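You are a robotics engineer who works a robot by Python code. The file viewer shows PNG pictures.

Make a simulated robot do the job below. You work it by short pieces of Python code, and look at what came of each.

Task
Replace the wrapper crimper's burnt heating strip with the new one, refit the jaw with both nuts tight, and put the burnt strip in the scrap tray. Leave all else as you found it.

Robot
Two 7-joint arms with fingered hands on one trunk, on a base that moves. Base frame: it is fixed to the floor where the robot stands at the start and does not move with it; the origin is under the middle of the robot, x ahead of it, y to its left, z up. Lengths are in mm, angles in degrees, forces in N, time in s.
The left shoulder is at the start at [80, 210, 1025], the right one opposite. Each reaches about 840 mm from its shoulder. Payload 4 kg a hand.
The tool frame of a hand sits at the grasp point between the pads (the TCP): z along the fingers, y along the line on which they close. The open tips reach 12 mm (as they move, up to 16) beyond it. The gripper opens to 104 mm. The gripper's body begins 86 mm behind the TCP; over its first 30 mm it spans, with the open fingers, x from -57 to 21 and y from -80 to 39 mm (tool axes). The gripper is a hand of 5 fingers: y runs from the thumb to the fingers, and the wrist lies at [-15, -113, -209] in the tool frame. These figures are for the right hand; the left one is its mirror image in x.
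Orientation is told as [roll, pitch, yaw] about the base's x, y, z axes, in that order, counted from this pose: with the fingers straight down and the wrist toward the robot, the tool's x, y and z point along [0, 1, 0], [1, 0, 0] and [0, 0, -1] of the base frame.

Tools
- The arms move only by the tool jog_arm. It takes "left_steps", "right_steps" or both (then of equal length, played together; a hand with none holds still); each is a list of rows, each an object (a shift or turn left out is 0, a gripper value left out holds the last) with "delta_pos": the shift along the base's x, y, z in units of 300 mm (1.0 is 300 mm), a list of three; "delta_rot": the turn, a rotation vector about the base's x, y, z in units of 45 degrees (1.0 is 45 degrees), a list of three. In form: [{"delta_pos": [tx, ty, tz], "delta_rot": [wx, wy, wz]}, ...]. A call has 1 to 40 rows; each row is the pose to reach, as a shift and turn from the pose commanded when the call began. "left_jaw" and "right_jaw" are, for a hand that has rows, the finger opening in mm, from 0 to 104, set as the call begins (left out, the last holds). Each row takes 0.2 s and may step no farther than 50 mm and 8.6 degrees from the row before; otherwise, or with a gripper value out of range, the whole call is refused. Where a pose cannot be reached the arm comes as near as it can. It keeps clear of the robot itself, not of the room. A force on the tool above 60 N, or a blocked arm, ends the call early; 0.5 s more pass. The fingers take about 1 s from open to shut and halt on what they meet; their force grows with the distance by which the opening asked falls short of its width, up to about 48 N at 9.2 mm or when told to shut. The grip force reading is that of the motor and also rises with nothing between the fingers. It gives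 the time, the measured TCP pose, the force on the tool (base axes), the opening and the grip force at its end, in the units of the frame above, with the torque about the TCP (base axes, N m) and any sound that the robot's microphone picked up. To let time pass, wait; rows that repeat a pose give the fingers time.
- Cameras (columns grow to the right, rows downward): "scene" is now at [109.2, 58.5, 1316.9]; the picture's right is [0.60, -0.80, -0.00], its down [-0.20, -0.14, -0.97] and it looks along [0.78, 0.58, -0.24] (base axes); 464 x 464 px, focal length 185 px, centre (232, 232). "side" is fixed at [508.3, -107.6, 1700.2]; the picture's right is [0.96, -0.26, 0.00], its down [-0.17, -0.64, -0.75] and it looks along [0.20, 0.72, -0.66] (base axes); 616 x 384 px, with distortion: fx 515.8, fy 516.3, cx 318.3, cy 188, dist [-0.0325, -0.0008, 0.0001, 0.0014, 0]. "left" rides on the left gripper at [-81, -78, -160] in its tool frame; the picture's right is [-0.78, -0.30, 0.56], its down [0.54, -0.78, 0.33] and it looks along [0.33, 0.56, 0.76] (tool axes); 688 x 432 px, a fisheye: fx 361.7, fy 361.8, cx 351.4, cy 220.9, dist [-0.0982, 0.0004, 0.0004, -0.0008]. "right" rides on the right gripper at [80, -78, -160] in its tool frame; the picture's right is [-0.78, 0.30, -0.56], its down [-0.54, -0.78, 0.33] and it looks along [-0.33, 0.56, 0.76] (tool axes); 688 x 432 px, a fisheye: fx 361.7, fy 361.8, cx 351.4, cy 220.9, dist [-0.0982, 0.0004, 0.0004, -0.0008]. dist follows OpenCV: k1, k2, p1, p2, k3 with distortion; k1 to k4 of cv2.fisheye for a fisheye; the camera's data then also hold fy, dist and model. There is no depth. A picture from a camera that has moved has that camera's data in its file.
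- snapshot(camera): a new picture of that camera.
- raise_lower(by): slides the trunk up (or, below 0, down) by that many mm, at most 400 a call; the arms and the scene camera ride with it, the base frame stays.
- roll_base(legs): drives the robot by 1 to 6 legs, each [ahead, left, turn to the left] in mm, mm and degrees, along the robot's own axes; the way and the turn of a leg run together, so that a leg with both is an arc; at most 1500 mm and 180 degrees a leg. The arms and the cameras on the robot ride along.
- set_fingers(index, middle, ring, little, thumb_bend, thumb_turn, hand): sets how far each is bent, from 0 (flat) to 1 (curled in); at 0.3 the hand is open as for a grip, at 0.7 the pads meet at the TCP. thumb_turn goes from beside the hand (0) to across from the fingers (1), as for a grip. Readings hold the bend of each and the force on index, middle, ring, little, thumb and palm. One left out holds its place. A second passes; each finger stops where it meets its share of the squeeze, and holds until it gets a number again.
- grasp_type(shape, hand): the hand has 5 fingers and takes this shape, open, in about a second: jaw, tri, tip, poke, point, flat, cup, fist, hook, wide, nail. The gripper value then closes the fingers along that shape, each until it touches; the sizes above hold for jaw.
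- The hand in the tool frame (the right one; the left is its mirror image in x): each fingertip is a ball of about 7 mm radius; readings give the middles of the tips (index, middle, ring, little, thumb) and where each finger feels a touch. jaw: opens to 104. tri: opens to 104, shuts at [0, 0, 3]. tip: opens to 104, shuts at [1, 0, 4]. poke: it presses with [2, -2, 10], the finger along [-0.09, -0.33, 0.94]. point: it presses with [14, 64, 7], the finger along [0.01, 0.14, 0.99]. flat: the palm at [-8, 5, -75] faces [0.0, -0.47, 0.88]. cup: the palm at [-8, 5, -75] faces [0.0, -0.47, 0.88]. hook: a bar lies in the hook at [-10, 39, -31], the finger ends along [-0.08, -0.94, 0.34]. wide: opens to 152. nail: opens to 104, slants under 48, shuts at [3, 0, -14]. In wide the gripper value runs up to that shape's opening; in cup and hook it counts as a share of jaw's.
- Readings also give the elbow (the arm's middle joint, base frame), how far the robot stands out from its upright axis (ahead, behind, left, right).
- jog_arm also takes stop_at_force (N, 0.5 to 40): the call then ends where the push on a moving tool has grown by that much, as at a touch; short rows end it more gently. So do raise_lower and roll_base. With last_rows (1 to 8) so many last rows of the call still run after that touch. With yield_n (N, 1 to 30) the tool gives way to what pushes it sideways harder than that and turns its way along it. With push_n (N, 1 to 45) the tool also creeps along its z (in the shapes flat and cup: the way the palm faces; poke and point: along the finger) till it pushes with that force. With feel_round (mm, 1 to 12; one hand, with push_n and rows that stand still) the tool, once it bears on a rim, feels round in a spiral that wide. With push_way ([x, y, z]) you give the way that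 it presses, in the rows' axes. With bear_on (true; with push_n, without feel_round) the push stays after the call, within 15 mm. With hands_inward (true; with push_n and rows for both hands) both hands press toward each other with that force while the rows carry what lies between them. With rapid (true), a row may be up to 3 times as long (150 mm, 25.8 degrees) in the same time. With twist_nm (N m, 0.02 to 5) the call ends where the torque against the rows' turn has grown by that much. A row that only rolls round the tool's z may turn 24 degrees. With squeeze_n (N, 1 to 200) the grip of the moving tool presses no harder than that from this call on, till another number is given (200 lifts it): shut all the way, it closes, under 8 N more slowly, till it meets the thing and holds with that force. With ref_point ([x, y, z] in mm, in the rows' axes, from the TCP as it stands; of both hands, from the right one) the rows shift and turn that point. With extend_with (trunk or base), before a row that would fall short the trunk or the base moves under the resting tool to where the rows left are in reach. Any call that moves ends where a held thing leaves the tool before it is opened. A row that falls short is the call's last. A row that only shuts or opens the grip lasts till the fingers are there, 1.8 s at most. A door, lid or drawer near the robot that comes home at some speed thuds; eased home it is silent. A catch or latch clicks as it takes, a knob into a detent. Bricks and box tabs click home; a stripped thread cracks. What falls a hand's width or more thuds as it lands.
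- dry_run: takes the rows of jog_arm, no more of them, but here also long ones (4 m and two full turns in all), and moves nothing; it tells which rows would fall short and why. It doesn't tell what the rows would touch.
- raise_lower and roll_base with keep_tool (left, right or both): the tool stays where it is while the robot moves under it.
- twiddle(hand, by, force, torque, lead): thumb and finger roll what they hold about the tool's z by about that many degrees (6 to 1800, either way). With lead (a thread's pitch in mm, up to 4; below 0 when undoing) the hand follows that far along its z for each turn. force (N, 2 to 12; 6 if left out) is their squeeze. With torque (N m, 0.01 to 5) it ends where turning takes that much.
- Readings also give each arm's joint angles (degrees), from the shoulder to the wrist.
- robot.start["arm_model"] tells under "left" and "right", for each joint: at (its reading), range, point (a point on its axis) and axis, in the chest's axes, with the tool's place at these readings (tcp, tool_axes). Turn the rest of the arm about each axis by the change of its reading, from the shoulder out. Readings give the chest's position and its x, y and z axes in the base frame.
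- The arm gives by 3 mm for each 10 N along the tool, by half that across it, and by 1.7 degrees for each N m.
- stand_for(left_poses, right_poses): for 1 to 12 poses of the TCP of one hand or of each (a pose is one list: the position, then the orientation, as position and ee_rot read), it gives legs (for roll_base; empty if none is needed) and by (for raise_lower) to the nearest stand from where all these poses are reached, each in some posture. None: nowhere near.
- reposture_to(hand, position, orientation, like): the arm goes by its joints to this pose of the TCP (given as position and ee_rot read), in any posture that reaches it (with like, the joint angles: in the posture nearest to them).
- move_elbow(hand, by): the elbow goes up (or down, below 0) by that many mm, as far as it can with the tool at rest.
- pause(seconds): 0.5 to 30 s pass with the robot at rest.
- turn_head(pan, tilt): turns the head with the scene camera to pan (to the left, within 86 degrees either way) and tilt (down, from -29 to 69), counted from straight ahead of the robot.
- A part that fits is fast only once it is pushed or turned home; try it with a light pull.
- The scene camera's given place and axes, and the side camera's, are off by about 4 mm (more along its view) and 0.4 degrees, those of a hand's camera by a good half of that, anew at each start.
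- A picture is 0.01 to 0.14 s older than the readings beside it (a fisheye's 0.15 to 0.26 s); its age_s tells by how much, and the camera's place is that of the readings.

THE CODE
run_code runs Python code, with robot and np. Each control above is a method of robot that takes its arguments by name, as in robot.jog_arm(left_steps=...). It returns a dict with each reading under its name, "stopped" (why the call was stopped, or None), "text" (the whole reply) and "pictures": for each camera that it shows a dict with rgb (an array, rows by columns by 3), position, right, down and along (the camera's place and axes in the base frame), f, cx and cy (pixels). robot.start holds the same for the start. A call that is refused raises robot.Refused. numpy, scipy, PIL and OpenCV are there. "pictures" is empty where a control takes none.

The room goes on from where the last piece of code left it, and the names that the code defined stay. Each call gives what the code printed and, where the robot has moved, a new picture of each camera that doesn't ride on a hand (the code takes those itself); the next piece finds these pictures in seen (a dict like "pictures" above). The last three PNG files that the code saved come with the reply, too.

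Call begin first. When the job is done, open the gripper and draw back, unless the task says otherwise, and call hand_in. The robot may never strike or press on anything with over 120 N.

Request:
begin()

```text
The code runs in /workdir/runs/start0.
clock: 0.0
left_position: [402.3, 435.8, 1028.6]
left_ee_rot: [-0.2, 0.1, -0.1]
left_force: [-0.2, 0.3, -0.3]
left_moment: [0.01, 0.01, -0.02]
left_gripper_width: 103.8
left_grip_force: 0.1
left_shape: jaw
left_bend: [0.3, 0.3, 0.3, 0.3, 0.3, 0.97]
left_finger forces: [0.0, 0.1, 0.0, 0.1, 0.0, 0.1]
left_fingertips: [[-5.9, 57.7, 3.6], [11.1, 59.0, 3.5], [28.4, 59.5, 0.1], [44.0, 56.3, -18.8], [0.1, -59.1, 2.3]]
left_joint angles: [73.6, 83.6, -27.9, 93.7, 75.1, -115.3, 6.2]
left_elbow: [155.2, 496.5, 974.1]
right_position: [527.4, 69.4, 1042.6]
right_ee_rot: [0.0, 0.0, -0.2]
right_force: [-1.0, 0.2, -0.4]
right_moment: [-0.03, -0.03, -0.01]
right_gripper_width: 103.5
right_grip_force: 0.1
right_shape: jaw
right_bend: [0.3, 0.3, 0.3, 0.3, 0.3, 0.97]
right_finger forces: [0.0, 0.1, 0.0, 0.1, 0.0, 0.1]
right_fingertips: [[6.2, 58.1, 2.9], [-10.7, 59.6, 4.2], [-28.2, 58.8, 0.1], [-42.9, 56.6, -18.8], [0.5, -59.1, 1.9]]
right_joint angles: [-5.4, 104.7, -60.4, 66.8, 54.9, -108.4, 60.0]
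right_elbow: [372.5, -200.7, 1090.5]
trunk travel left (down, up): [-400.0, 440.0]
robot x, y, heading: [2.4, -0.6, 0.1]
stands out: [603.0, 270.0, 559.0, 279.0]
chest position: [2.5, 1.8, 1025.4]
chest axes: [[1.0, 0.0, -0.0025], [0.0, 1.0, -0.0016], [0.0025, 0.0016, 1.0]]
head pan, tilt: [36.6, 13.9]
at 0 s; pictures: scene, side
```

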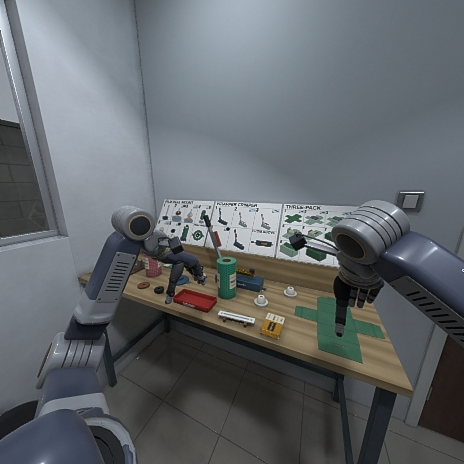

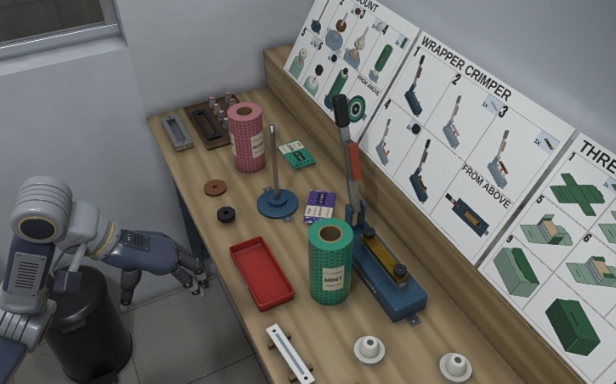

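```python
from PIL import Image
import cv2, json
print(robot.start.keys())
def save(p, name, s=2, crop=None):
    im = Image.fromarray(p['rgb'] if isinstance(p,dict) else p)
    if crop: im = im.crop(crop)
    im = im.resize((int(im.width*s), int(im.height*s)), Image.LANCZOS)
    im.save(name)
for k,p in robot.start['pictures'].items():
    print(k, {a:b for a,b in p.items() if a!='rgb'})
save(robot.start['pictures']['side'],'a.png',2.5)
save(robot.start['pictures']['scene'],'b.png',4,(100,180,420,400))
print(robot.start['arm_model'])
```

```text
dict_keys(['stopped', 'text', 'clock', 'left_position', 'left_ee_rot', 'left_force', 'left_moment', 'left_gripper_width', 'left_grip_force', 'left_shape', 'left_bend', 'left_finger forces', 'left_fingertips', 'left_joint angles', 'left_elbow', 'right_position', 'right_ee_rot', 'right_force', 'right_moment', 'right_gripper_width', 'right_grip_force', 'right_shape', 'right_bend', 'right_finger forces', 'right_fingertips', 'right_joint angles', 'right_elbow', 'trunk travel left (down, up)', 'robot x, y, heading', 'stands out', 'chest position', 'chest axes', 'head pan, tilt', 'pictures', 'arm_model'])
scene {'position': array([ 109.2,   58.5, 1316.9]), 'right': array([ 5.966e-01, -8.025e-01, -2.000e-04]), 'down': array([-0.1953, -0.1449, -0.97  ]), 'along': array([ 0.7784,  0.5788, -0.2432]), 'f': 185.0, 'cx': 232.0, 'cy': 232.0, 'age_s': 0.101}
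right {'position': array([ 447.3,  147.4, 1202. ]), 'right': array([ 0.296 , -0.7763,  0.5566]), 'down': array([-0.7769, -0.5347, -0.3326]), 'along': array([ 0.5558, -0.334 , -0.7613]), 'f': 361.7, 'cx': 351.4, 'cy': 220.9, 'fy': 361.8, 'dist': array([-0.0982,  0.0004,  0.0004, -0.0008]), 'model': 'fisheye', 'age_s': 0.17}
left {'position': array([ 324.7,  355. , 1187.4]), 'right': array([-0.2964, -0.7774, -0.5549]), 'down': array([-0.7776,  0.5337, -0.3324]), 'along': array([ 0.5546,  0.333 , -0.7626]), 'f': 361.7, 'cx': 351.4, 'cy': 220.9, 'fy': 361.8, 'dist': array([-0.0982,  0.0004,  0.0004, -0.0008]), 'model': 'fisheye', 'age_s': 0.222}
side {'position': array([ 508.3, -107.6, 1700.2]), 'right': array([ 0.9647, -0.2633,  0.    ]), 'down': array([-0.1742, -0.6383, -0.7498]), 'along': array([ 0.1974,  0.7233, -0.6617]), 'f': 515.8, 'cx': 318.3, 'cy': 188.0, 'fy': 516.3, 'dist': array([-0.0325, -0.0008,  0.0001,  0.0014,  0.    ]), 'model': 'radial', 'age_s': 0.116}
{'left': {'at': [73.56, 83.56, -27.93, 93.67, 75.09, -115.34, 6.22], 'range': [[-107.0, 107.0], [-66.0, 124.0], [-147.0, 147.0], [2.0, 147.0], [-164.0, 164.0], [-115.0, 115.0], [-172.0, 172.0]], 'point': [[77.2, 208.3, 70.6], [77.4, 208.4, 0.6], [102.7, 294.2, -9.3], [152.4, 495.1, -49.9], [189.9, 466.6, 36.0], [283.0, 446.2, 216.4], [325.3, 446.3, 160.7]], 'axis': [[-0.0025, -0.0016, 1.0], [0.9591, -0.283, 0.002], [-0.2815, -0.9532, 0.1099], [0.8337, -0.2997, -0.4639], [-0.4562, 0.0998, -0.8843], [-0.0863, -0.994, -0.0677], [-0.6052, -0.0017, 0.7961]], 'slides': [False, False, False, False, False, False, False], 'tcp': [397.3, 431.6, 7.6], 'tool_axes': [[0.0001, 1.0, 0.0021], [1.0, -0.0001, 0.0042], [0.0042, 0.0021, -1.0]]}, 'right': {'at': [-5.38, 104.74, -60.4, 66.84, 54.85, -108.43, 60.01], 'range': [[-107.0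, 107.0], [-66.0, 124.0], [-147.0, 147.0], [2.0, 147.0], [-164.0, 164.0], [-115.0, 115.0], [-172.0, 172.0]], 'point': [[77.2, -211.7, 70.0], [77.4, -211.6, 0.0], [164.0, -203.5, 23.1], [370.2, -201.6, 67.5], [368.9, -117.9, 118.5], [407.1, 49.4, 228.9], [449.4, 49.5, 173.1]], 'axis': [[0.0025, 0.0016, -1.0], [0.0937, -0.9956, -0.0013], [0.9622, 0.0902, 0.257], [-0.1761, -0.5139, 0.8396], [0.1873, 0.8198, 0.5411], [0.6888, -0.5024, 0.5227], [0.6052, 0.0016, -0.796]], 'slides': [False, False, False, False, False, False, False], 'tcp': [521.5, 64.8, 20.2], 'tool_axes': [[0.0013, 1.0, 0.003], [1.0, -0.0013, 0.0043], [0.0043, 0.003, -1.0]]}}
at 0 s; pictures: a.png, b.png
```

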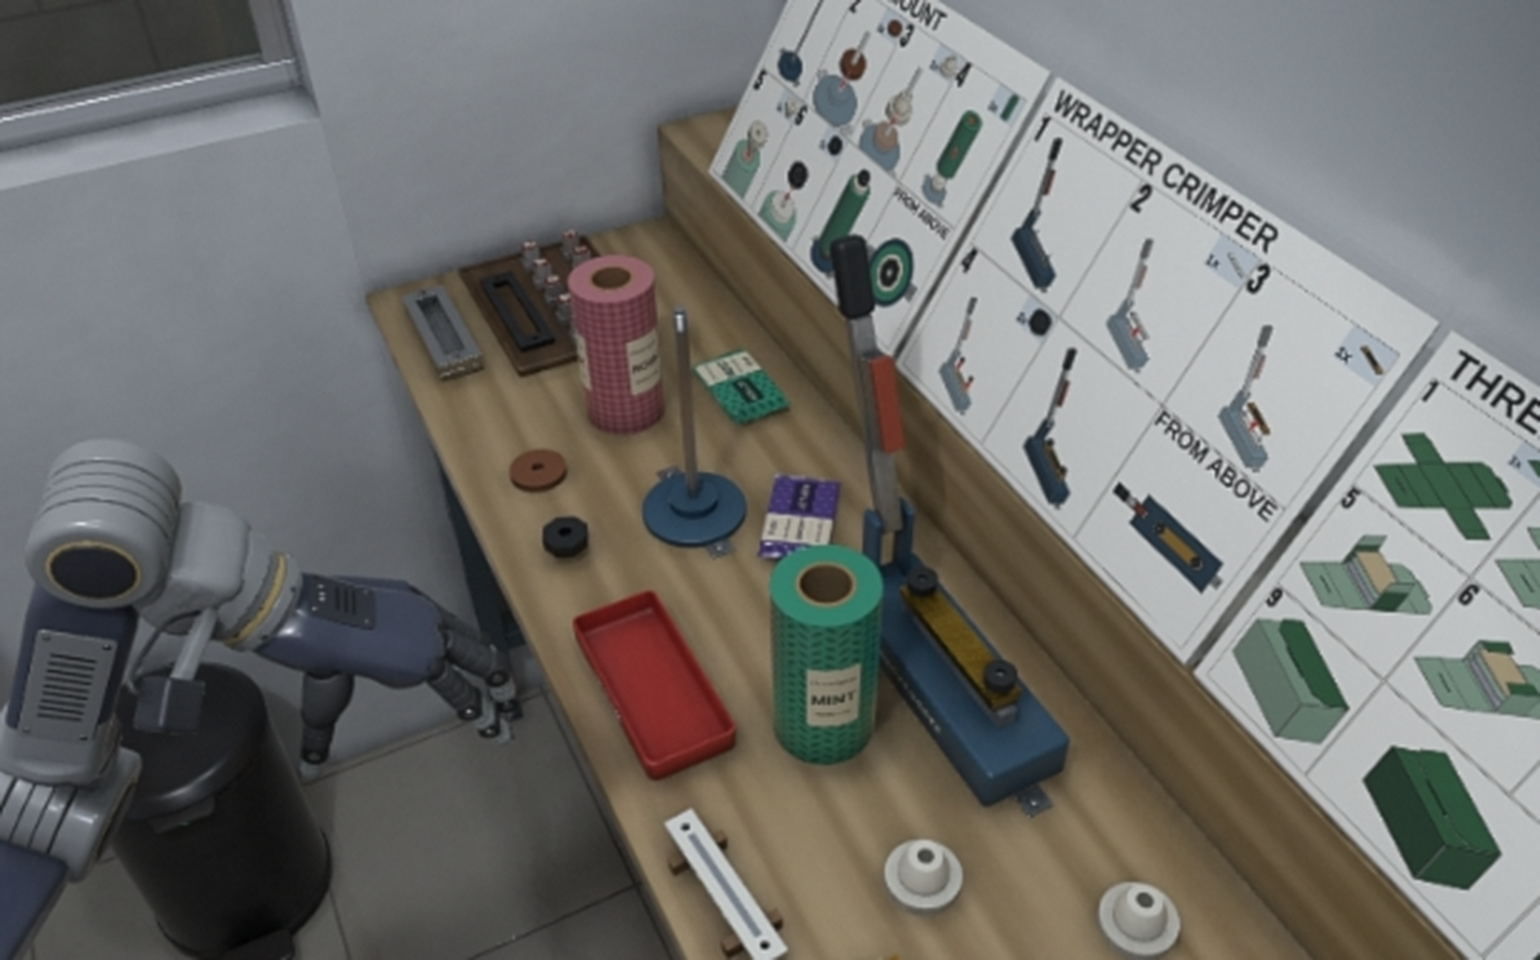

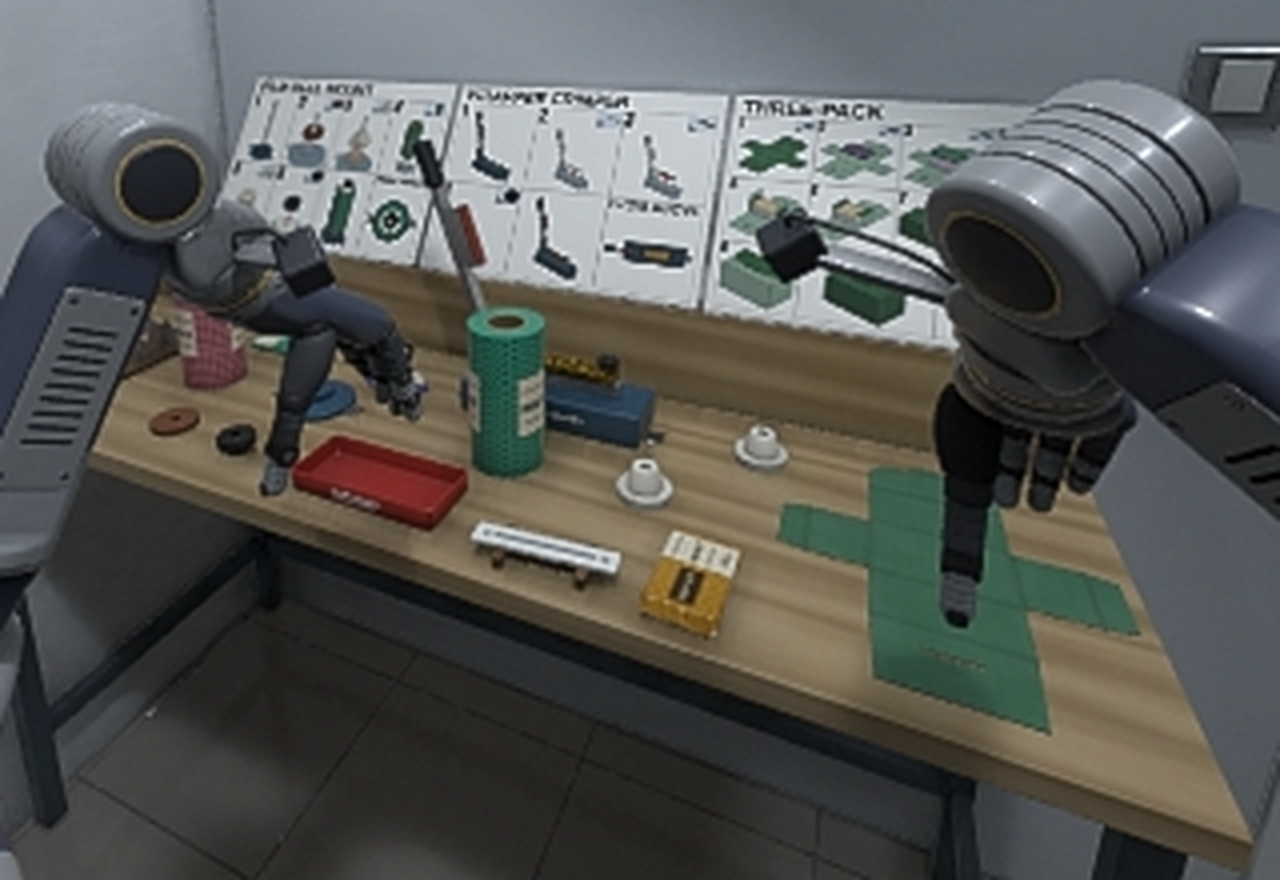

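```python
def ray(p,u,v):
    f=p['f']; fy=p.get('fy',f); m=p.get('model')
    K=np.array([[f,0,p['cx']],[0,fy,p['cy']],[0,0,1.]])
    pt=np.array([[[u,v]]],float)
    if m=='fisheye': x,y=cv2.fisheye.undistortPoints(pt,K,np.array(p['dist'],float))[0,0]
    elif m=='radial': x,y=cv2.undistortPoints(pt,K,np.array(p['dist'],float))[0,0]
    else: x,y=(u-p['cx'])/f,(v-p['cy'])/fy
    d=x*np.array(p['right'])+y*np.array(p['down'])+np.array(p['along'])
    return np.array(p['position'],float), d/np.linalg.norm(d)
def proj(p,P):
    P=np.atleast_2d(np.array(P,float))-np.array(p['position'])
    c=np.stack([P@np.array(p['right']),P@np.array(p['down']),P@np.array(p['along'])],1)
    f=p['f']; fy=p.get('fy',f); m=p.get('model')
    K=np.array([[f,0,p['cx']],[0,fy,p['cy']],[0,0,1.]])
    if m=='fisheye': return cv2.fisheye.projectPoints(c[None],np.zeros(3),np.zeros(3),K,np.array(p['dist'],float))[0].reshape(-1,2)
    if m=='radial': return cv2.projectPoints(c,np.zeros(3),np.zeros(3),K,np.array(p['dist'],float))[0].reshape(-1,2)
    return np.stack([c[:,0]/c[:,2]*f+p['cx'],c[:,1]/c[:,2]*fy+p['cy']],1)
def tri(*obs):
    A=np.zeros((3,3));b=np.zeros(3);R=[]
    for p,u,v in obs:
        o,d=ray(p,u,v);M=np.eye(3)-np.outer(d,d);A+=M;b+=M@o;R.append((o,M))
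    X=np.linalg.solve(A,b)
    return X.round(1),[round(float(np.linalg.norm(M@(X-o))),1) for o,M in R]
def onz(p,u,v,z):
    o,d=ray(p,u,v); return (o+d*(z-o[2])/d[2]).round(1)
S0=robot.start['pictures']['side'];C0=robot.start['pictures']['scene']
def sd(u,v): return (S0,u/2.5-0.3,v/2.5-0.3)
def sc(u,v): return (C0,100+u/4-0.4,180+v/4-0.4)
for n,a,b in [('mint top',(826,582),(506,320)),('cone1',(925,856),(645,465)),('cone2',(1144,900),(764,430)),('nutR',(1000,673),(608,361)),('newL',(685,827),(486,533)),('newR',(764,945),(608,561)),('knob',(565,533),(236,434)),('washer',(538,467),(174,420)),('handle',(848,242),(423,143)),('tab',(1033,803),(652,437))]:
    print(n,tri(sd(*a),sc(*b)))
save(robot.start['pictures']['left'],'a.png',2)
save(robot.start['pictures']['right'],'b.png',2)
```

```text
mint top (array([705.4, 533. , 999.6]), [1.4, 1.4])
cone1 (array([735.8, 371.2, 865.6]), [2.0, 2.0])
cone2 (array([873.1, 293.6, 869.2]), [1.5, 1.5])
nutR (array([831.7, 476.3, 918.6]), [0.5, 0.5])
newL (array([572.3, 453.2, 846.8]), [1.5, 1.5])
newR (array([606.7, 340.8, 849.3]), [0.0, 0.0])
knob (array([526.4, 794.1, 851.8]), [1.8, 1.8])
washer (array([513.4, 913. , 835.9]), [0.7, 0.7])
handle (array([ 775.8,  721.9, 1170.1]), [0.8, 0.8])
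tab (array([844.7, 416.7, 828.2]), [3.5, 3.5])
at 0 s; pictures: a.png, b.png
```

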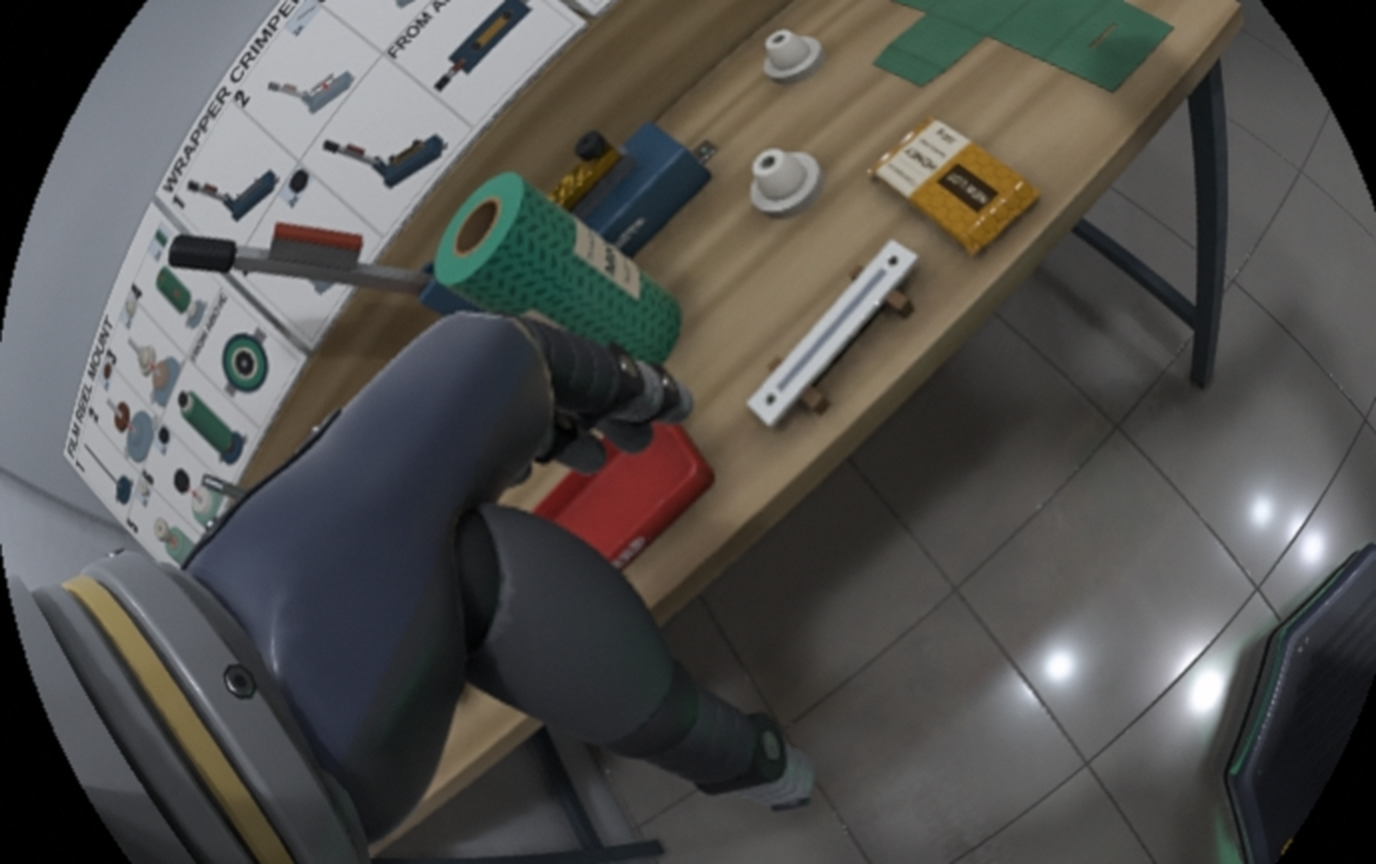

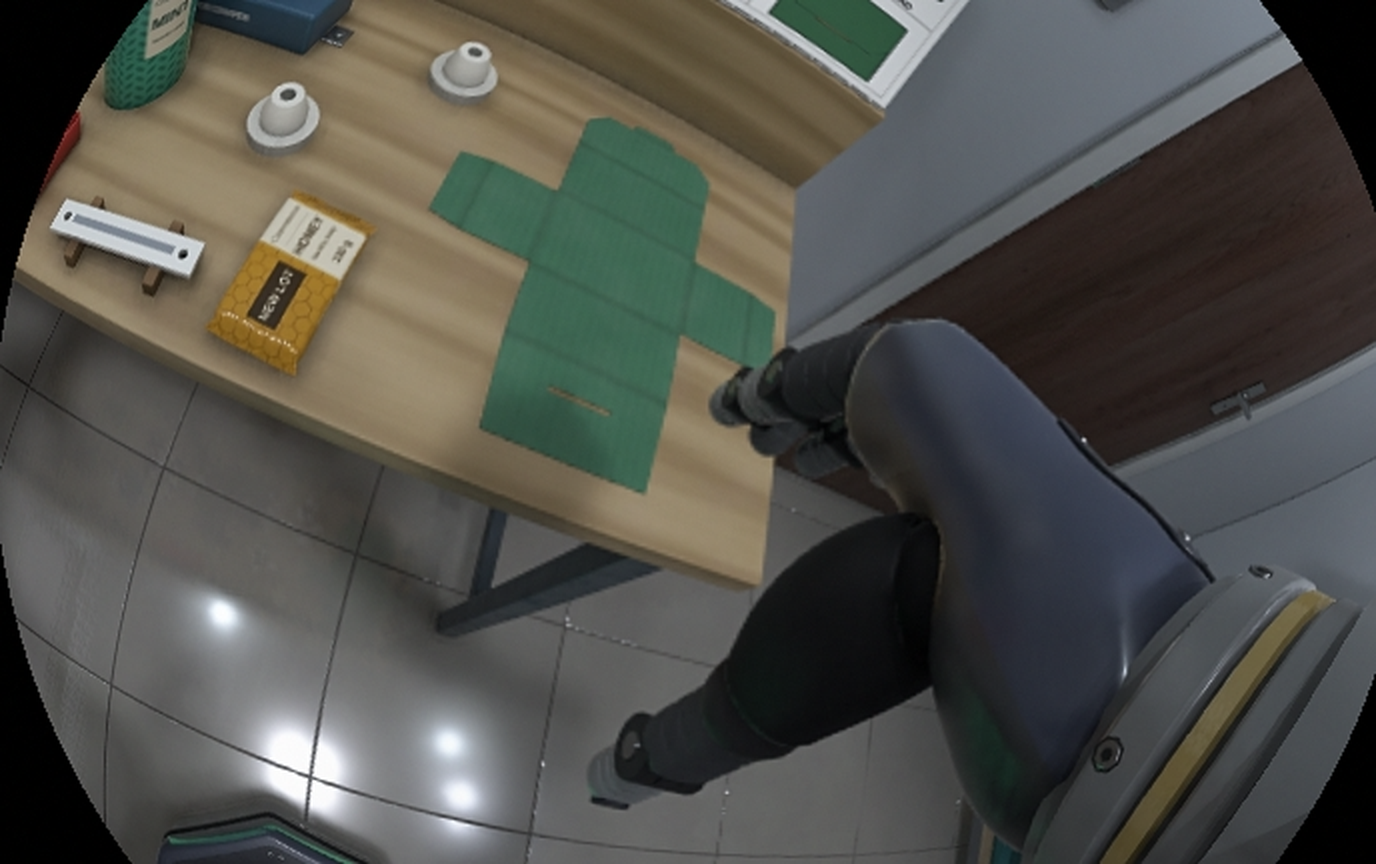

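```python
L0=robot.start['pictures']['left'];R0=robot.start['pictures']['right']
def h2(p,u,v): return (p,u/2-0.25,v/2-0.25)
print('newL',tri(sd(685,827),sc(486,533),h2(L0,771,399),h2(R0,67,215)))
print('newR',tri(sd(764,945),sc(608,561),h2(L0,893,261),h2(R0,182,255)))
print('cone1',tri(sd(925,856),sc(645,465),h2(L0,769,162),h2(R0,288,95)))
print('tab',tri(sd(1033,803),h2(L0,706,151),h2(R0,337,37)))
print('cardcorner',tri(sc(1049,731),h2(L0,1172,28),h2(R0,645,492)), tri(sc(873,676),h2(L0,1116,91),h2(R0,481,427)))
for n,a,z in [('edge1',(368,297),830),('edge2',(678,958),830),('nutL',(922,577),918),('back1',(665,215),830),('back2',(1310,958),830),('tray1',(574,618),852),('tray2',(654,594),852),('tray3',(735,735),852),('tray4',(655,768),852),('hinge',(888,515),925),('rodbase',(693,500),840)]:
    print(n,onz(*sd(*a),z))
print(onz(*h2(R0,760,583),830),onz(*h2(R0,20,270),830))
save(S0,'a.png',5,(355,25,580,270))
save(S0,'b.png',7,(320,190,440,335))
```

```text
newL (array([573.9, 453.5, 843.5]), [1.1, 3.3, 0.9, 3.7])
newR (array([608.2, 342.5, 843.9]), [1.4, 2.9, 2.5, 3.4])
cone1 (array([737.6, 371.2, 861. ]), [0.6, 4.9, 2.6, 4.6])
tab (array([846.3, 412.1, 825.3]), [2.1, 1.1, 2.7])
cardcorner (array([664.2,  11.7, 826.9]), [3.7, 4.1, 3.6]) (array([636.7, 121.5, 830.2]), [3.2, 3.4, 3.4])
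edge1 [ 350.7 1286.8  830. ]
edge2 [546.9 357.3 830. ]
nutL [807.7 589.9 918. ]
back1 [ 734.6 1380.4  830. ]
back2 [984.4 236.5 830. ]
tray1 [520.4 682.1 852. ]
tray2 [593.9 692.1 852. ]
tray3 [628.5 521.7 852. ]
tray4 [560.1 507.1 852. ]
hinge [801.4 662.3 925. ]
rodbase [655.3 817.6 840. ]
[649.5 -91.2 830. ] [527.2 465.7 830. ]
at 0 s; pictures: a.png, b.png
```

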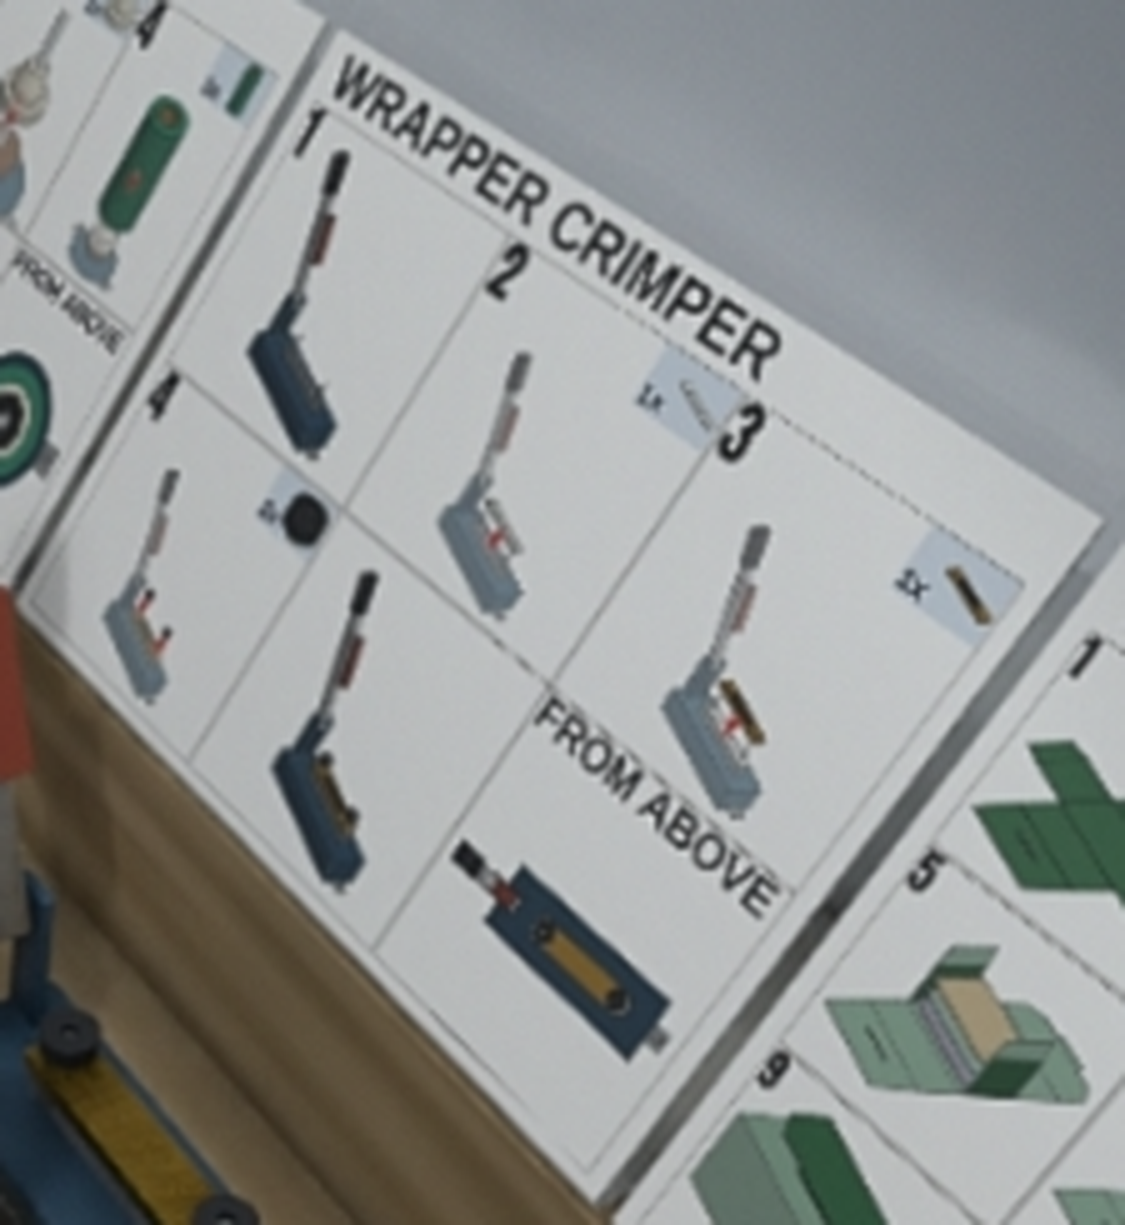

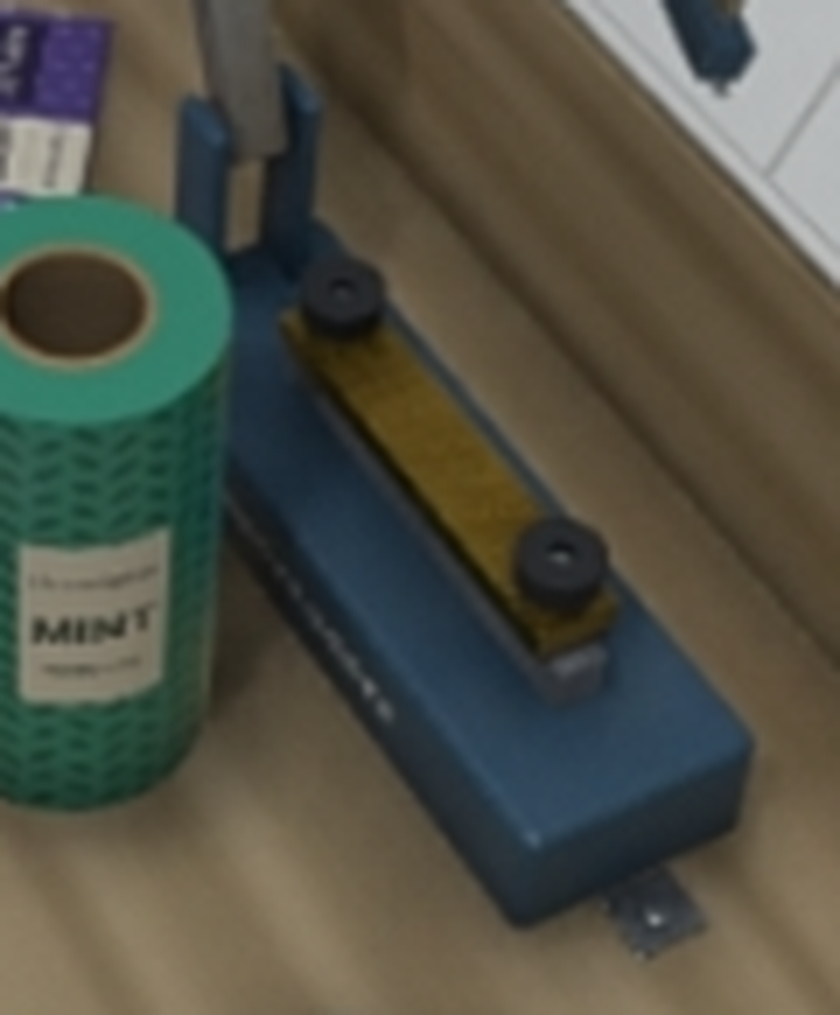

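```python
from scipy.spatial.transform import Rotation as Rot
TH=12.0
nv=np.array([np.cos(np.radians(TH)),np.sin(np.radians(TH)),0]);tv=np.array([-nv[1],nv[0],0])
def W(n,t,z): return n*nv+t*tv+np.array([0,0,z])
def B(P): P=np.array(P);return np.array([P@nv,P@tv,P[2]]).round(1)
poses=[list(W(912,293,910))+[0,0,12],list(W(912,409,910))+[0,0,12],list(W(912,350,1000))+[0,0,12],list(W(660,266,840))+[0,0,12],list(W(690,470,845))+[0,0,12]]
r=robot.stand_for(right_poses=[[float(x) for x in p] for p in poses]);print(r['text'])
r=robot.raise_lower(by=220);print(r['text'])
```

```text
legs: [[225.0, 525.0, 0.0]]
by: 0.0
clock: 3.2
left_position: [403.7, 435.3, 1247.3]
left_ee_rot: [-0.2, 0.2, -0.1]
left_force: [-0.4, 1.4, -0.2]
left_moment: [0.03, -0.02, -0.02]
left_gripper_width: 103.8
left_grip_force: 0.0
left_shape: jaw
left_bend: [0.3, 0.3, 0.3, 0.3, 0.3, 0.97]
left_finger forces: [0.0, 0.0, 0.1, 0.1, 0.1, 0.0]
left_fingertips: [[-5.9, 57.7, 3.6], [11.1, 59.0, 3.5], [28.4, 59.5, 0.1], [44.0, 56.3, -18.8], [0.1, -59.1, 2.3]]
left_joint angles: [73.6, 83.3, -28.0, 93.8, 75.0, -115.3, 6.2]
left_elbow: [156.4, 497.6, 1195.8]
right_position: [527.2, 68.5, 1262.4]
right_ee_rot: [-0.1, 0.1, -0.2]
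right_force: [0.4, 0.2, 0.0]
right_moment: [0.02, 0.01, 0.01]
right_gripper_width: 103.5
right_grip_force: 0.1
right_shape: jaw
right_bend: [0.3, 0.3, 0.3, 0.3, 0.3, 0.97]
right_finger forces: [0.0, 0.0, 0.0, 0.0, 0.0, 0.1]
right_fingertips: [[6.2, 58.1, 2.9], [-10.7, 59.6, 4.2], [-28.2, 58.8, 0.1], [-42.9, 56.6, -18.8], [0.5, -59.1, 1.9]]
right_joint angles: [-5.2, 104.5, -60.4, 67.1, 54.8, -108.5, 60.1]
right_elbow: [373.6, -200.1, 1309.5]
trunk travel left (down, up): [-620.0, 220.0]
robot x, y, heading: [2.4, -0.6, 0.1]
stands out: [604.0, 270.0, 559.0, 278.0]
chest position: [3.6, 1.6, 1245.5]
chest axes: [[1.0, 0.0, -0.0027], [0.0, 1.0, -0.0016], [0.0027, 0.0016, 1.0]]
head pan, tilt: [36.6, 13.9]
at 3 s; pictures: scene, side
```

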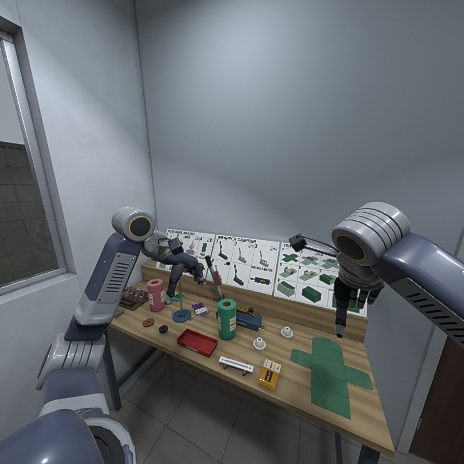

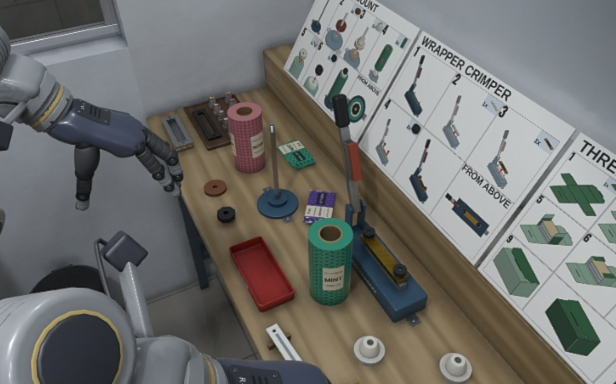

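```python
r=robot.turn_head(pan=70,tilt=50)
p=robot.snapshot(camera='scene')['pictures']['scene'];save(p,'a.png',2)
AM=robot.start['arm_model']
def fk(hand,q):
    m=AM[hand];R=np.eye(3);T=np.zeros(3);pts=[]
    for i in range(7):
        a=np.array(m['axis'][i]);a=a/np.linalg.norm(a);pt=np.array(m['point'][i])
        pts.append(R@pt+T)
        Ri=Rot.from_rotvec(a*np.radians(q[i]-m['at'][i])).as_matrix()
        T=T+R@(pt-Ri@pt);R=R@Ri
    return R@np.array(m['tcp'])+T, R@np.array(m['tool_axes']).T, pts
R00=np.array([[0,1,0],[1,0,0],[0,0,-1.]]).T
def Rof(e): return Rot.from_euler('xyz',e,degrees=True).as_matrix()@R00
def eof(R): return Rot.from_matrix(R@R00.T).as_euler('xyz',degrees=True)
from scipy.optimize import least_squares
def ik(hand,P,R,q0,w=0.02):
    rg=np.array(AM[hand]['range']);mid=rg.mean(1);half=(rg[:,1]-rg[:,0])/2
    def f(q):
        p,r,_=fk(hand,q)
        return np.r_[p-P,Rot.from_matrix(r@R.T).as_rotvec()*300,w*100*((q-mid)/half)**3]
    s=least_squares(f,np.clip(q0,rg[:,0]+.1,rg[:,1]-.1),bounds=(rg[:,0],rg[:,1]))
    return s.x.round(0),round(float(np.linalg.norm(s.fun[:6])),1),fk(hand,s.x)[2][3].round(0)
q0=np.array(r['right_joint angles'])
for cz in (1025,1150,1250):
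  for n0,t0 in ((280,450),(280,550)):
    print(cz,n0,t0)
    for P in [(912,293,910),(912,409,910),(660,266,840),(690,470,845)]:
        print('   ',ik('right',np.array([P[0]-n0,P[1]-t0,P[2]-cz]),Rof([0,0,0]),q0))
```

```text
1025 280 450
    (array([ 30.,  90., -70.,  75.,  60., -81.,  41.]), 0.0, array([ 326., -380.,   -7.]))
    (array([ 13.,  91., -71.,  67.,  55., -85.,  50.]), 0.0, array([ 366., -297.,    1.]))
    (array([ 64.,  91., -83., 135.,  61., -83.,  73.]), 0.0, array([ 192., -489.,    1.]))
    (array([ 11.,  98., -89., 110.,  62., -94.,  99.]), 0.0, array([ 365., -287.,   44.]))
1025 280 550
    (array([ 42.,  88., -67.,  74.,  64., -79.,  28.]), 0.0, array([ 287., -427.,  -18.]))
    (array([ 28.,  90., -70.,  74.,  59., -82.,  42.]), 0.0, array([ 333., -370.,   -6.]))
    (array([ 88.,  77., -76., 132.,  65., -81.,  40.]), 0.0, array([  69., -503.,  -74.]))
    (array([ 34.,  96., -86., 123.,  60., -90.,  89.]), 0.0, array([ 314., -395.,   30.]))
1150 280 450
    (array([ 32.,  74., -76.,  77.,  46., -72.,  43.]), 0.0, array([ 310., -381.,  -87.]))
    (array([ 14.,  76., -76.,  70.,  42., -75.,  54.]), 0.0, array([ 353., -303.,  -77.]))
    (array([  68.,   70., -113.,  131.,   25.,  -74.,   73.]), 0.0, array([ 167., -483.,  -94.]))
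    (array([  11.,   78., -103.,  107.,   38.,  -89.,  102.]), 0.0, array([ 363., -286.,  -59.]))
1150 280 550
    (array([ 44.,  72., -73.,  77.,  51., -69.,  29.]), 0.0, array([ 267., -422.,  -99.]))
    (array([ 30.,  74., -76.,  77.,  46., -72.,  45.]), 0.0, array([ 317., -372.,  -86.]))
    (array([ 26.,   1.,  -1., 127.,  15., -93., -20.]), 0.0, array([  62., -204., -300.]))
    (array([  36.,   72., -105.,  120.,   30.,  -86.,   90.]), 0.0, array([ 299., -395.,  -86.]))
1250 280 450
    (array([ 30.,  55., -68.,  72.,  29., -66.,  36.]), 0.0, array([ 278., -346., -179.]))
    (array([ 11.,  58., -66.,  65.,  24., -69.,  49.]), 0.0, array([ 318., -277., -167.]))
    (array([  72.,   60., -129.,  118.,    6.,  -63.,   77.]), 0.0, array([ 146., -468., -141.]))
    (array([-42.,   9.,  -3.,  98., -25., -80.,  44.]), 0.0, array([  97., -195., -300.]))
1250 280 550
    (array([ 41.,  53., -64.,  71.,  34., -63.,  21.]), 0.0, array([ 243., -380., -186.]))
    (array([ 27.,  55., -68.,  72.,  28., -66.,  38.]), 0.0, array([ 284., -339., -178.]))
    (array([  85.,   74., -132.,  115.,   13.,  -42.,   71.]), 0.0, array([  89., -504.,  -71.]))
    (array([  59.,   25., -106.,  109.,   -5.,  -78.,   54.]), 0.0, array([ 131., -335., -269.]))
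at 5 s; pictures: scene, side, a.png
```

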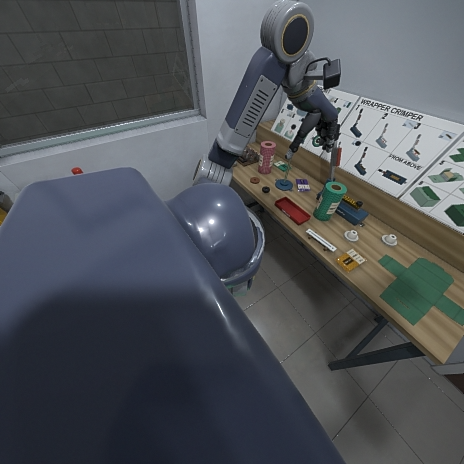

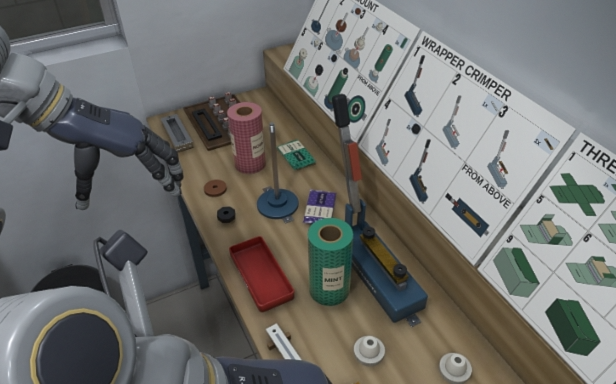

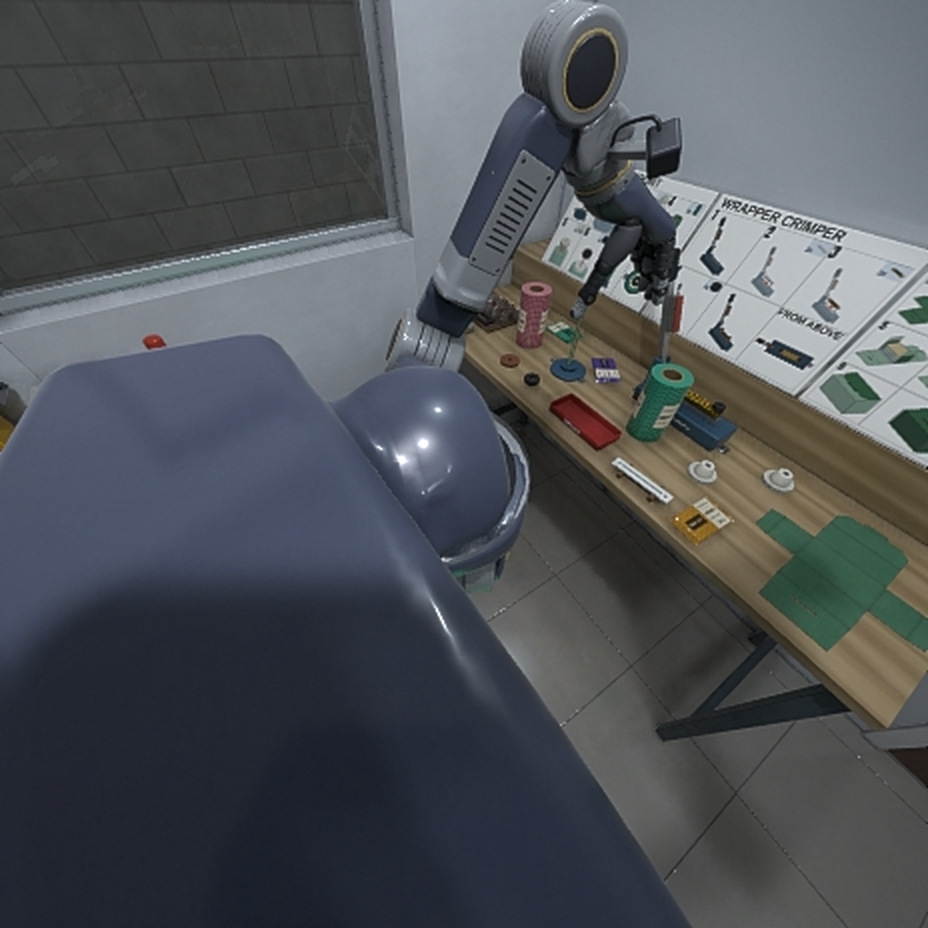

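```python
print(B(onz(*sd(215,720),450)),B(onz(*sd(240,950),0)))
last=r
def brief(r,h='right'):
    print('t',r['clock'],'stop:',r['stopped'],'| B',B(r[h+'_position']),'rot',r[h+'_ee_rot'],'F',r[h+'_force'],'M',r[h+'_moment'],'w',r[h+'_gripper_width'],'g',r[h+'_grip_force'],'ff',r[h+'_finger forces'])
    known=('clock','left_','right_','trunk travel','robot x','stands out','chest ','head pan')
    for l in r['text'].split('\n'):
        if not l.startswith(known): print('   >',l)
def rows_for(dp,dr=(0,0,0),step=30,astep=6,hold=0):
    dp=np.array(dp,float);dr=np.array(dr,float)
    n=int(max(1,np.ceil(np.linalg.norm(dp)/step),np.ceil(np.linalg.norm(dr)/astep)))
    rows=[{'delta_pos':[float(x) for x in dp*(i+1)/n/300],'delta_rot':[float(x) for x in dr*(i+1)/n/45]} for i in range(n)]
    return rows+[rows[-1]]*hold
def jog(h,dp,dr=(0,0,0),step=30,astep=6,hold=0,jaw=None,quiet=False,**kw):
    global last
    a={h+'_steps':rows_for(dp,dr,step,astep,hold)}
    if jaw is not None: a[h+'_jaw']=float(jaw)
    last=robot.jog_arm(**a,**kw)
    if not quiet: brief(last,h)
    return last
jog('right',(-80,-220,0))
last=robot.roll_base(legs=[[169,446,0],[0,0,12]]);print(last['text'])
last=robot.turn_head(pan=0,tilt=35)
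```

```text
[288.4 966.1 450. ] [188.  952.8   0. ]
t 7.3 stop: None | B [ 403.9 -242.  1262.6] rot [0.0, 0.1, -0.2] F [-0.1, -0.1, 0.6] M [-0.02, 0.01, 0.01] w 103.8 g 0.1 ff [0.0, 0.1, 0.1, 0.0, 0.1, 0.0]
   > right joints allow a turn about the tool's z of: [0.0, -120.0]
clock: 11.4
left_position: [469.9, 957.0, 1249.0]
left_ee_rot: [0.0, 0.1, 12.1]
left_force: [0.0, 0.3, 0.1]
left_moment: [0.0, -0.03, 0.01]
left_gripper_width: 103.8
left_grip_force: 0.0
left_shape: jaw
left_bend: [0.3, 0.3, 0.3, 0.3, 0.3, 0.97]
left_finger forces: [0.0, 0.1, 0.1, 0.0, 0.1, 0.0]
left_fingertips: [[-5.9, 57.7, 3.6], [11.1, 59.0, 3.5], [28.4, 59.5, 0.1], [44.0, 56.3, -18.8], [0.1, -59.1, 2.3]]
left_joint angles: [73.6, 83.2, -28.0, 93.8, 74.9, -115.3, 6.1]
left_elbow: [212.6, 960.5, 1193.0]
right_position: [634.5, 389.2, 1263.5]
right_ee_rot: [-0.1, 0.1, 12.2]
right_force: [-0.6, 0.2, 0.5]
right_moment: [-0.02, 0.01, 0.04]
right_gripper_width: 103.8
right_grip_force: 0.0
right_shape: jaw
right_bend: [0.3, 0.3, 0.3, 0.3, 0.3, 0.97]
right_finger forces: [0.1, 0.0, 0.0, 0.0, 0.0, 0.0]
right_fingertips: [[6.2, 58.1, 2.9], [-10.7, 59.6, 4.2], [-28.2, 58.8, 0.1], [-42.9, 56.6, -18.8], [0.5, -59.1, 1.9]]
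right_joint angles: [40.2, 102.7, -46.1, 103.8, 78.3, -112.7, 57.8]
right_elbow: [545.9, 104.4, 1299.3]
trunk travel left (down, up): [-622.0, 218.0]
robot x, y, heading: [166.0, 443.8, 12.2]
stands out: [521.0, 270.0, 558.0, 485.0]
chest position: [170.7, 447.4, 1245.3]
chest axes: [[0.9777, 0.21, -0.0021], [-0.21, 0.9777, -0.0012], [0.0018, 0.0016, 1.0]]
head pan, tilt: [69.9, 50.0]
at 13 s; pictures: scene, side
```

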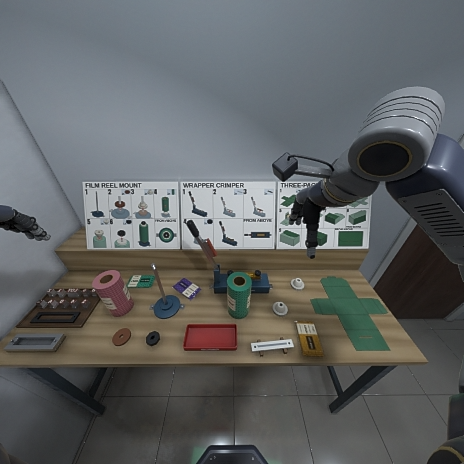

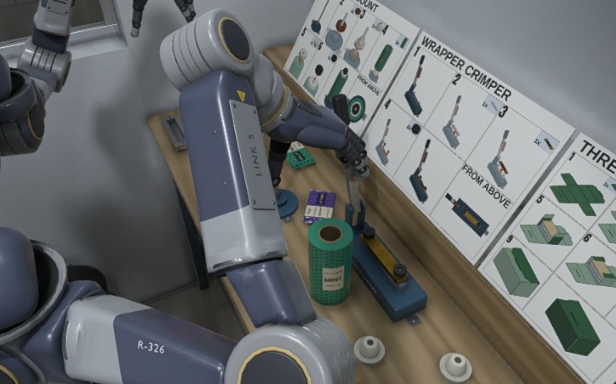

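```python
last=robot.raise_lower(by=-90)
def pos(h='right'): return np.array(last[h+'_position'],float)
def rot(h='right'): return Rof(last[h+'_ee_rot'])
def goto(h,b,e=None,**kw):
    dp=W(*b)-pos(h)
    dr=np.zeros(3)
    if e is not None:
        Rt=Rof([e[0],e[1],e[2]+TH]) if np.shape(e)==(3,) else e
        dr=Rot.from_matrix(Rt@rot(h).T).as_rotvec(degrees=True)
    return jog(h,dp,dr,**kw)
def snap(c='right'):
    global last
    r=robot.snapshot(camera=c);return r['pictures'][c]
goto('right',(850,250,1130),(0,-25,10))
P1=snap();save(P1,'a.png',2)
```

```text
t 16.6 stop: None | B [ 849.9  250.8 1127.8] rot [0.2, -25.0, 21.8] F [0.1, -0.3, 0.5] M [0.02, -0.01, -0.01] w 103.8 g 0.1 ff [0.1, 0.0, 0.1, 0.0, 0.0, 0.0]
   > right joints allow a turn about the tool's z of: [100.0, -150.0]
at 17 s; pictures: scene, side, a.png
```

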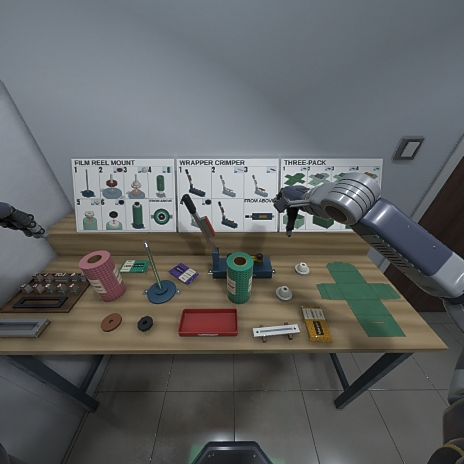

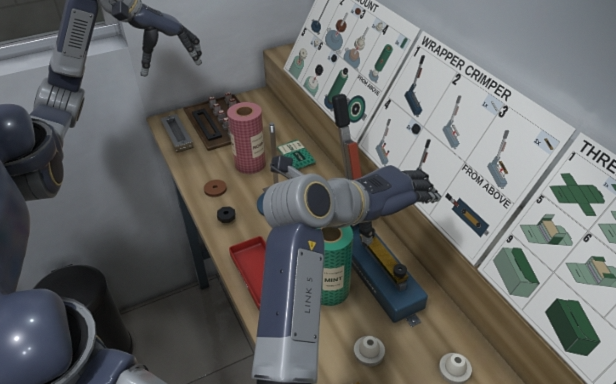

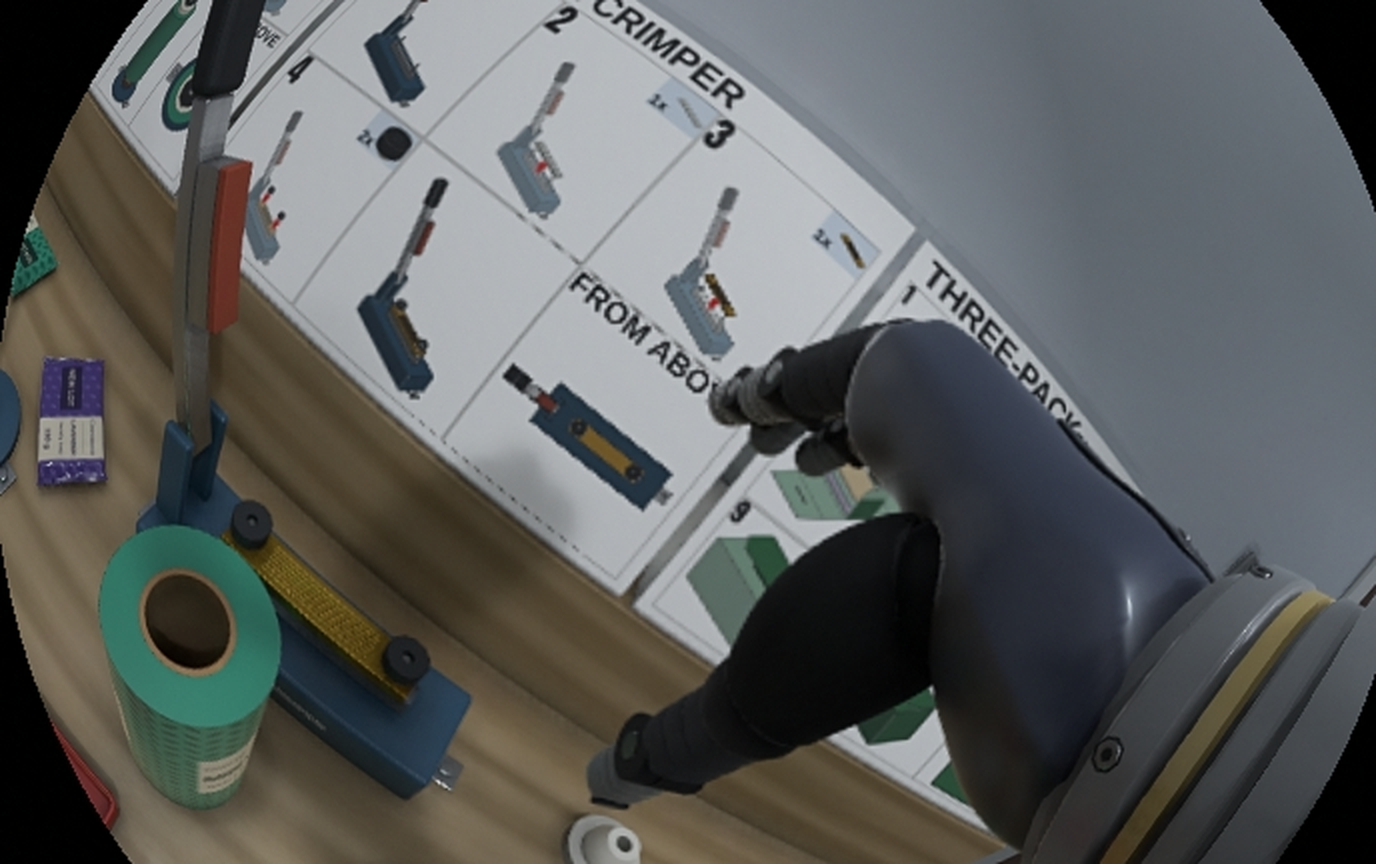

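```python
last=robot.grasp_type(shape='tip',hand='right');print(last['right_fingertips'])
goto('right',(900,230,1010),(0,0,0),jaw=50)
print(last['right_fingertips'])
P2=snap();save(P2,'a.png',2)
goto('right',(925,180,960),(0,0,0))
P3=snap();save(P3,'b.png',2)
```

```text
[[0.7, 58.4, 3.6], [-8.8, -2.6, -45.5], [-24.5, -6.9, -53.1], [-35.6, -9.9, -57.3], [0.5, -59.1, 1.9]]
t 19.7 stop: None | B [ 900.2  229.8 1010.7] rot [-0.2, 0.0, 12.0] F [-0.4, -0.5, 0.1] M [-0.03, -0.02, -0.01] w 47.7 g 0.1 ff [0.1, 0.0, 0.0, 0.1, 0.0, 0.1]
   > right joints allow a turn about the tool's z of: [100.0, -90.0]
[[0.0, 32.4, 5.0], [-8.5, -3.2, -47.4], [-25.3, -7.0, -53.8], [-36.2, -7.8, -61.9], [-0.3, -33.3, 2.6]]
t 20.9 stop: None | B [924.6 180.  959.2] rot [-0.1, 0.0, 12.1] F [-0.4, -0.3, 0.0] M [0.0, -0.01, -0.03] w 47.7 g 0.1 ff [0.0, 0.1, 0.1, 0.0, 0.0, 0.0]
   > right joints allow a turn about the tool's z of: [100.0, -80.0]
at 21 s; pictures: scene, side, a.png, b.png
```

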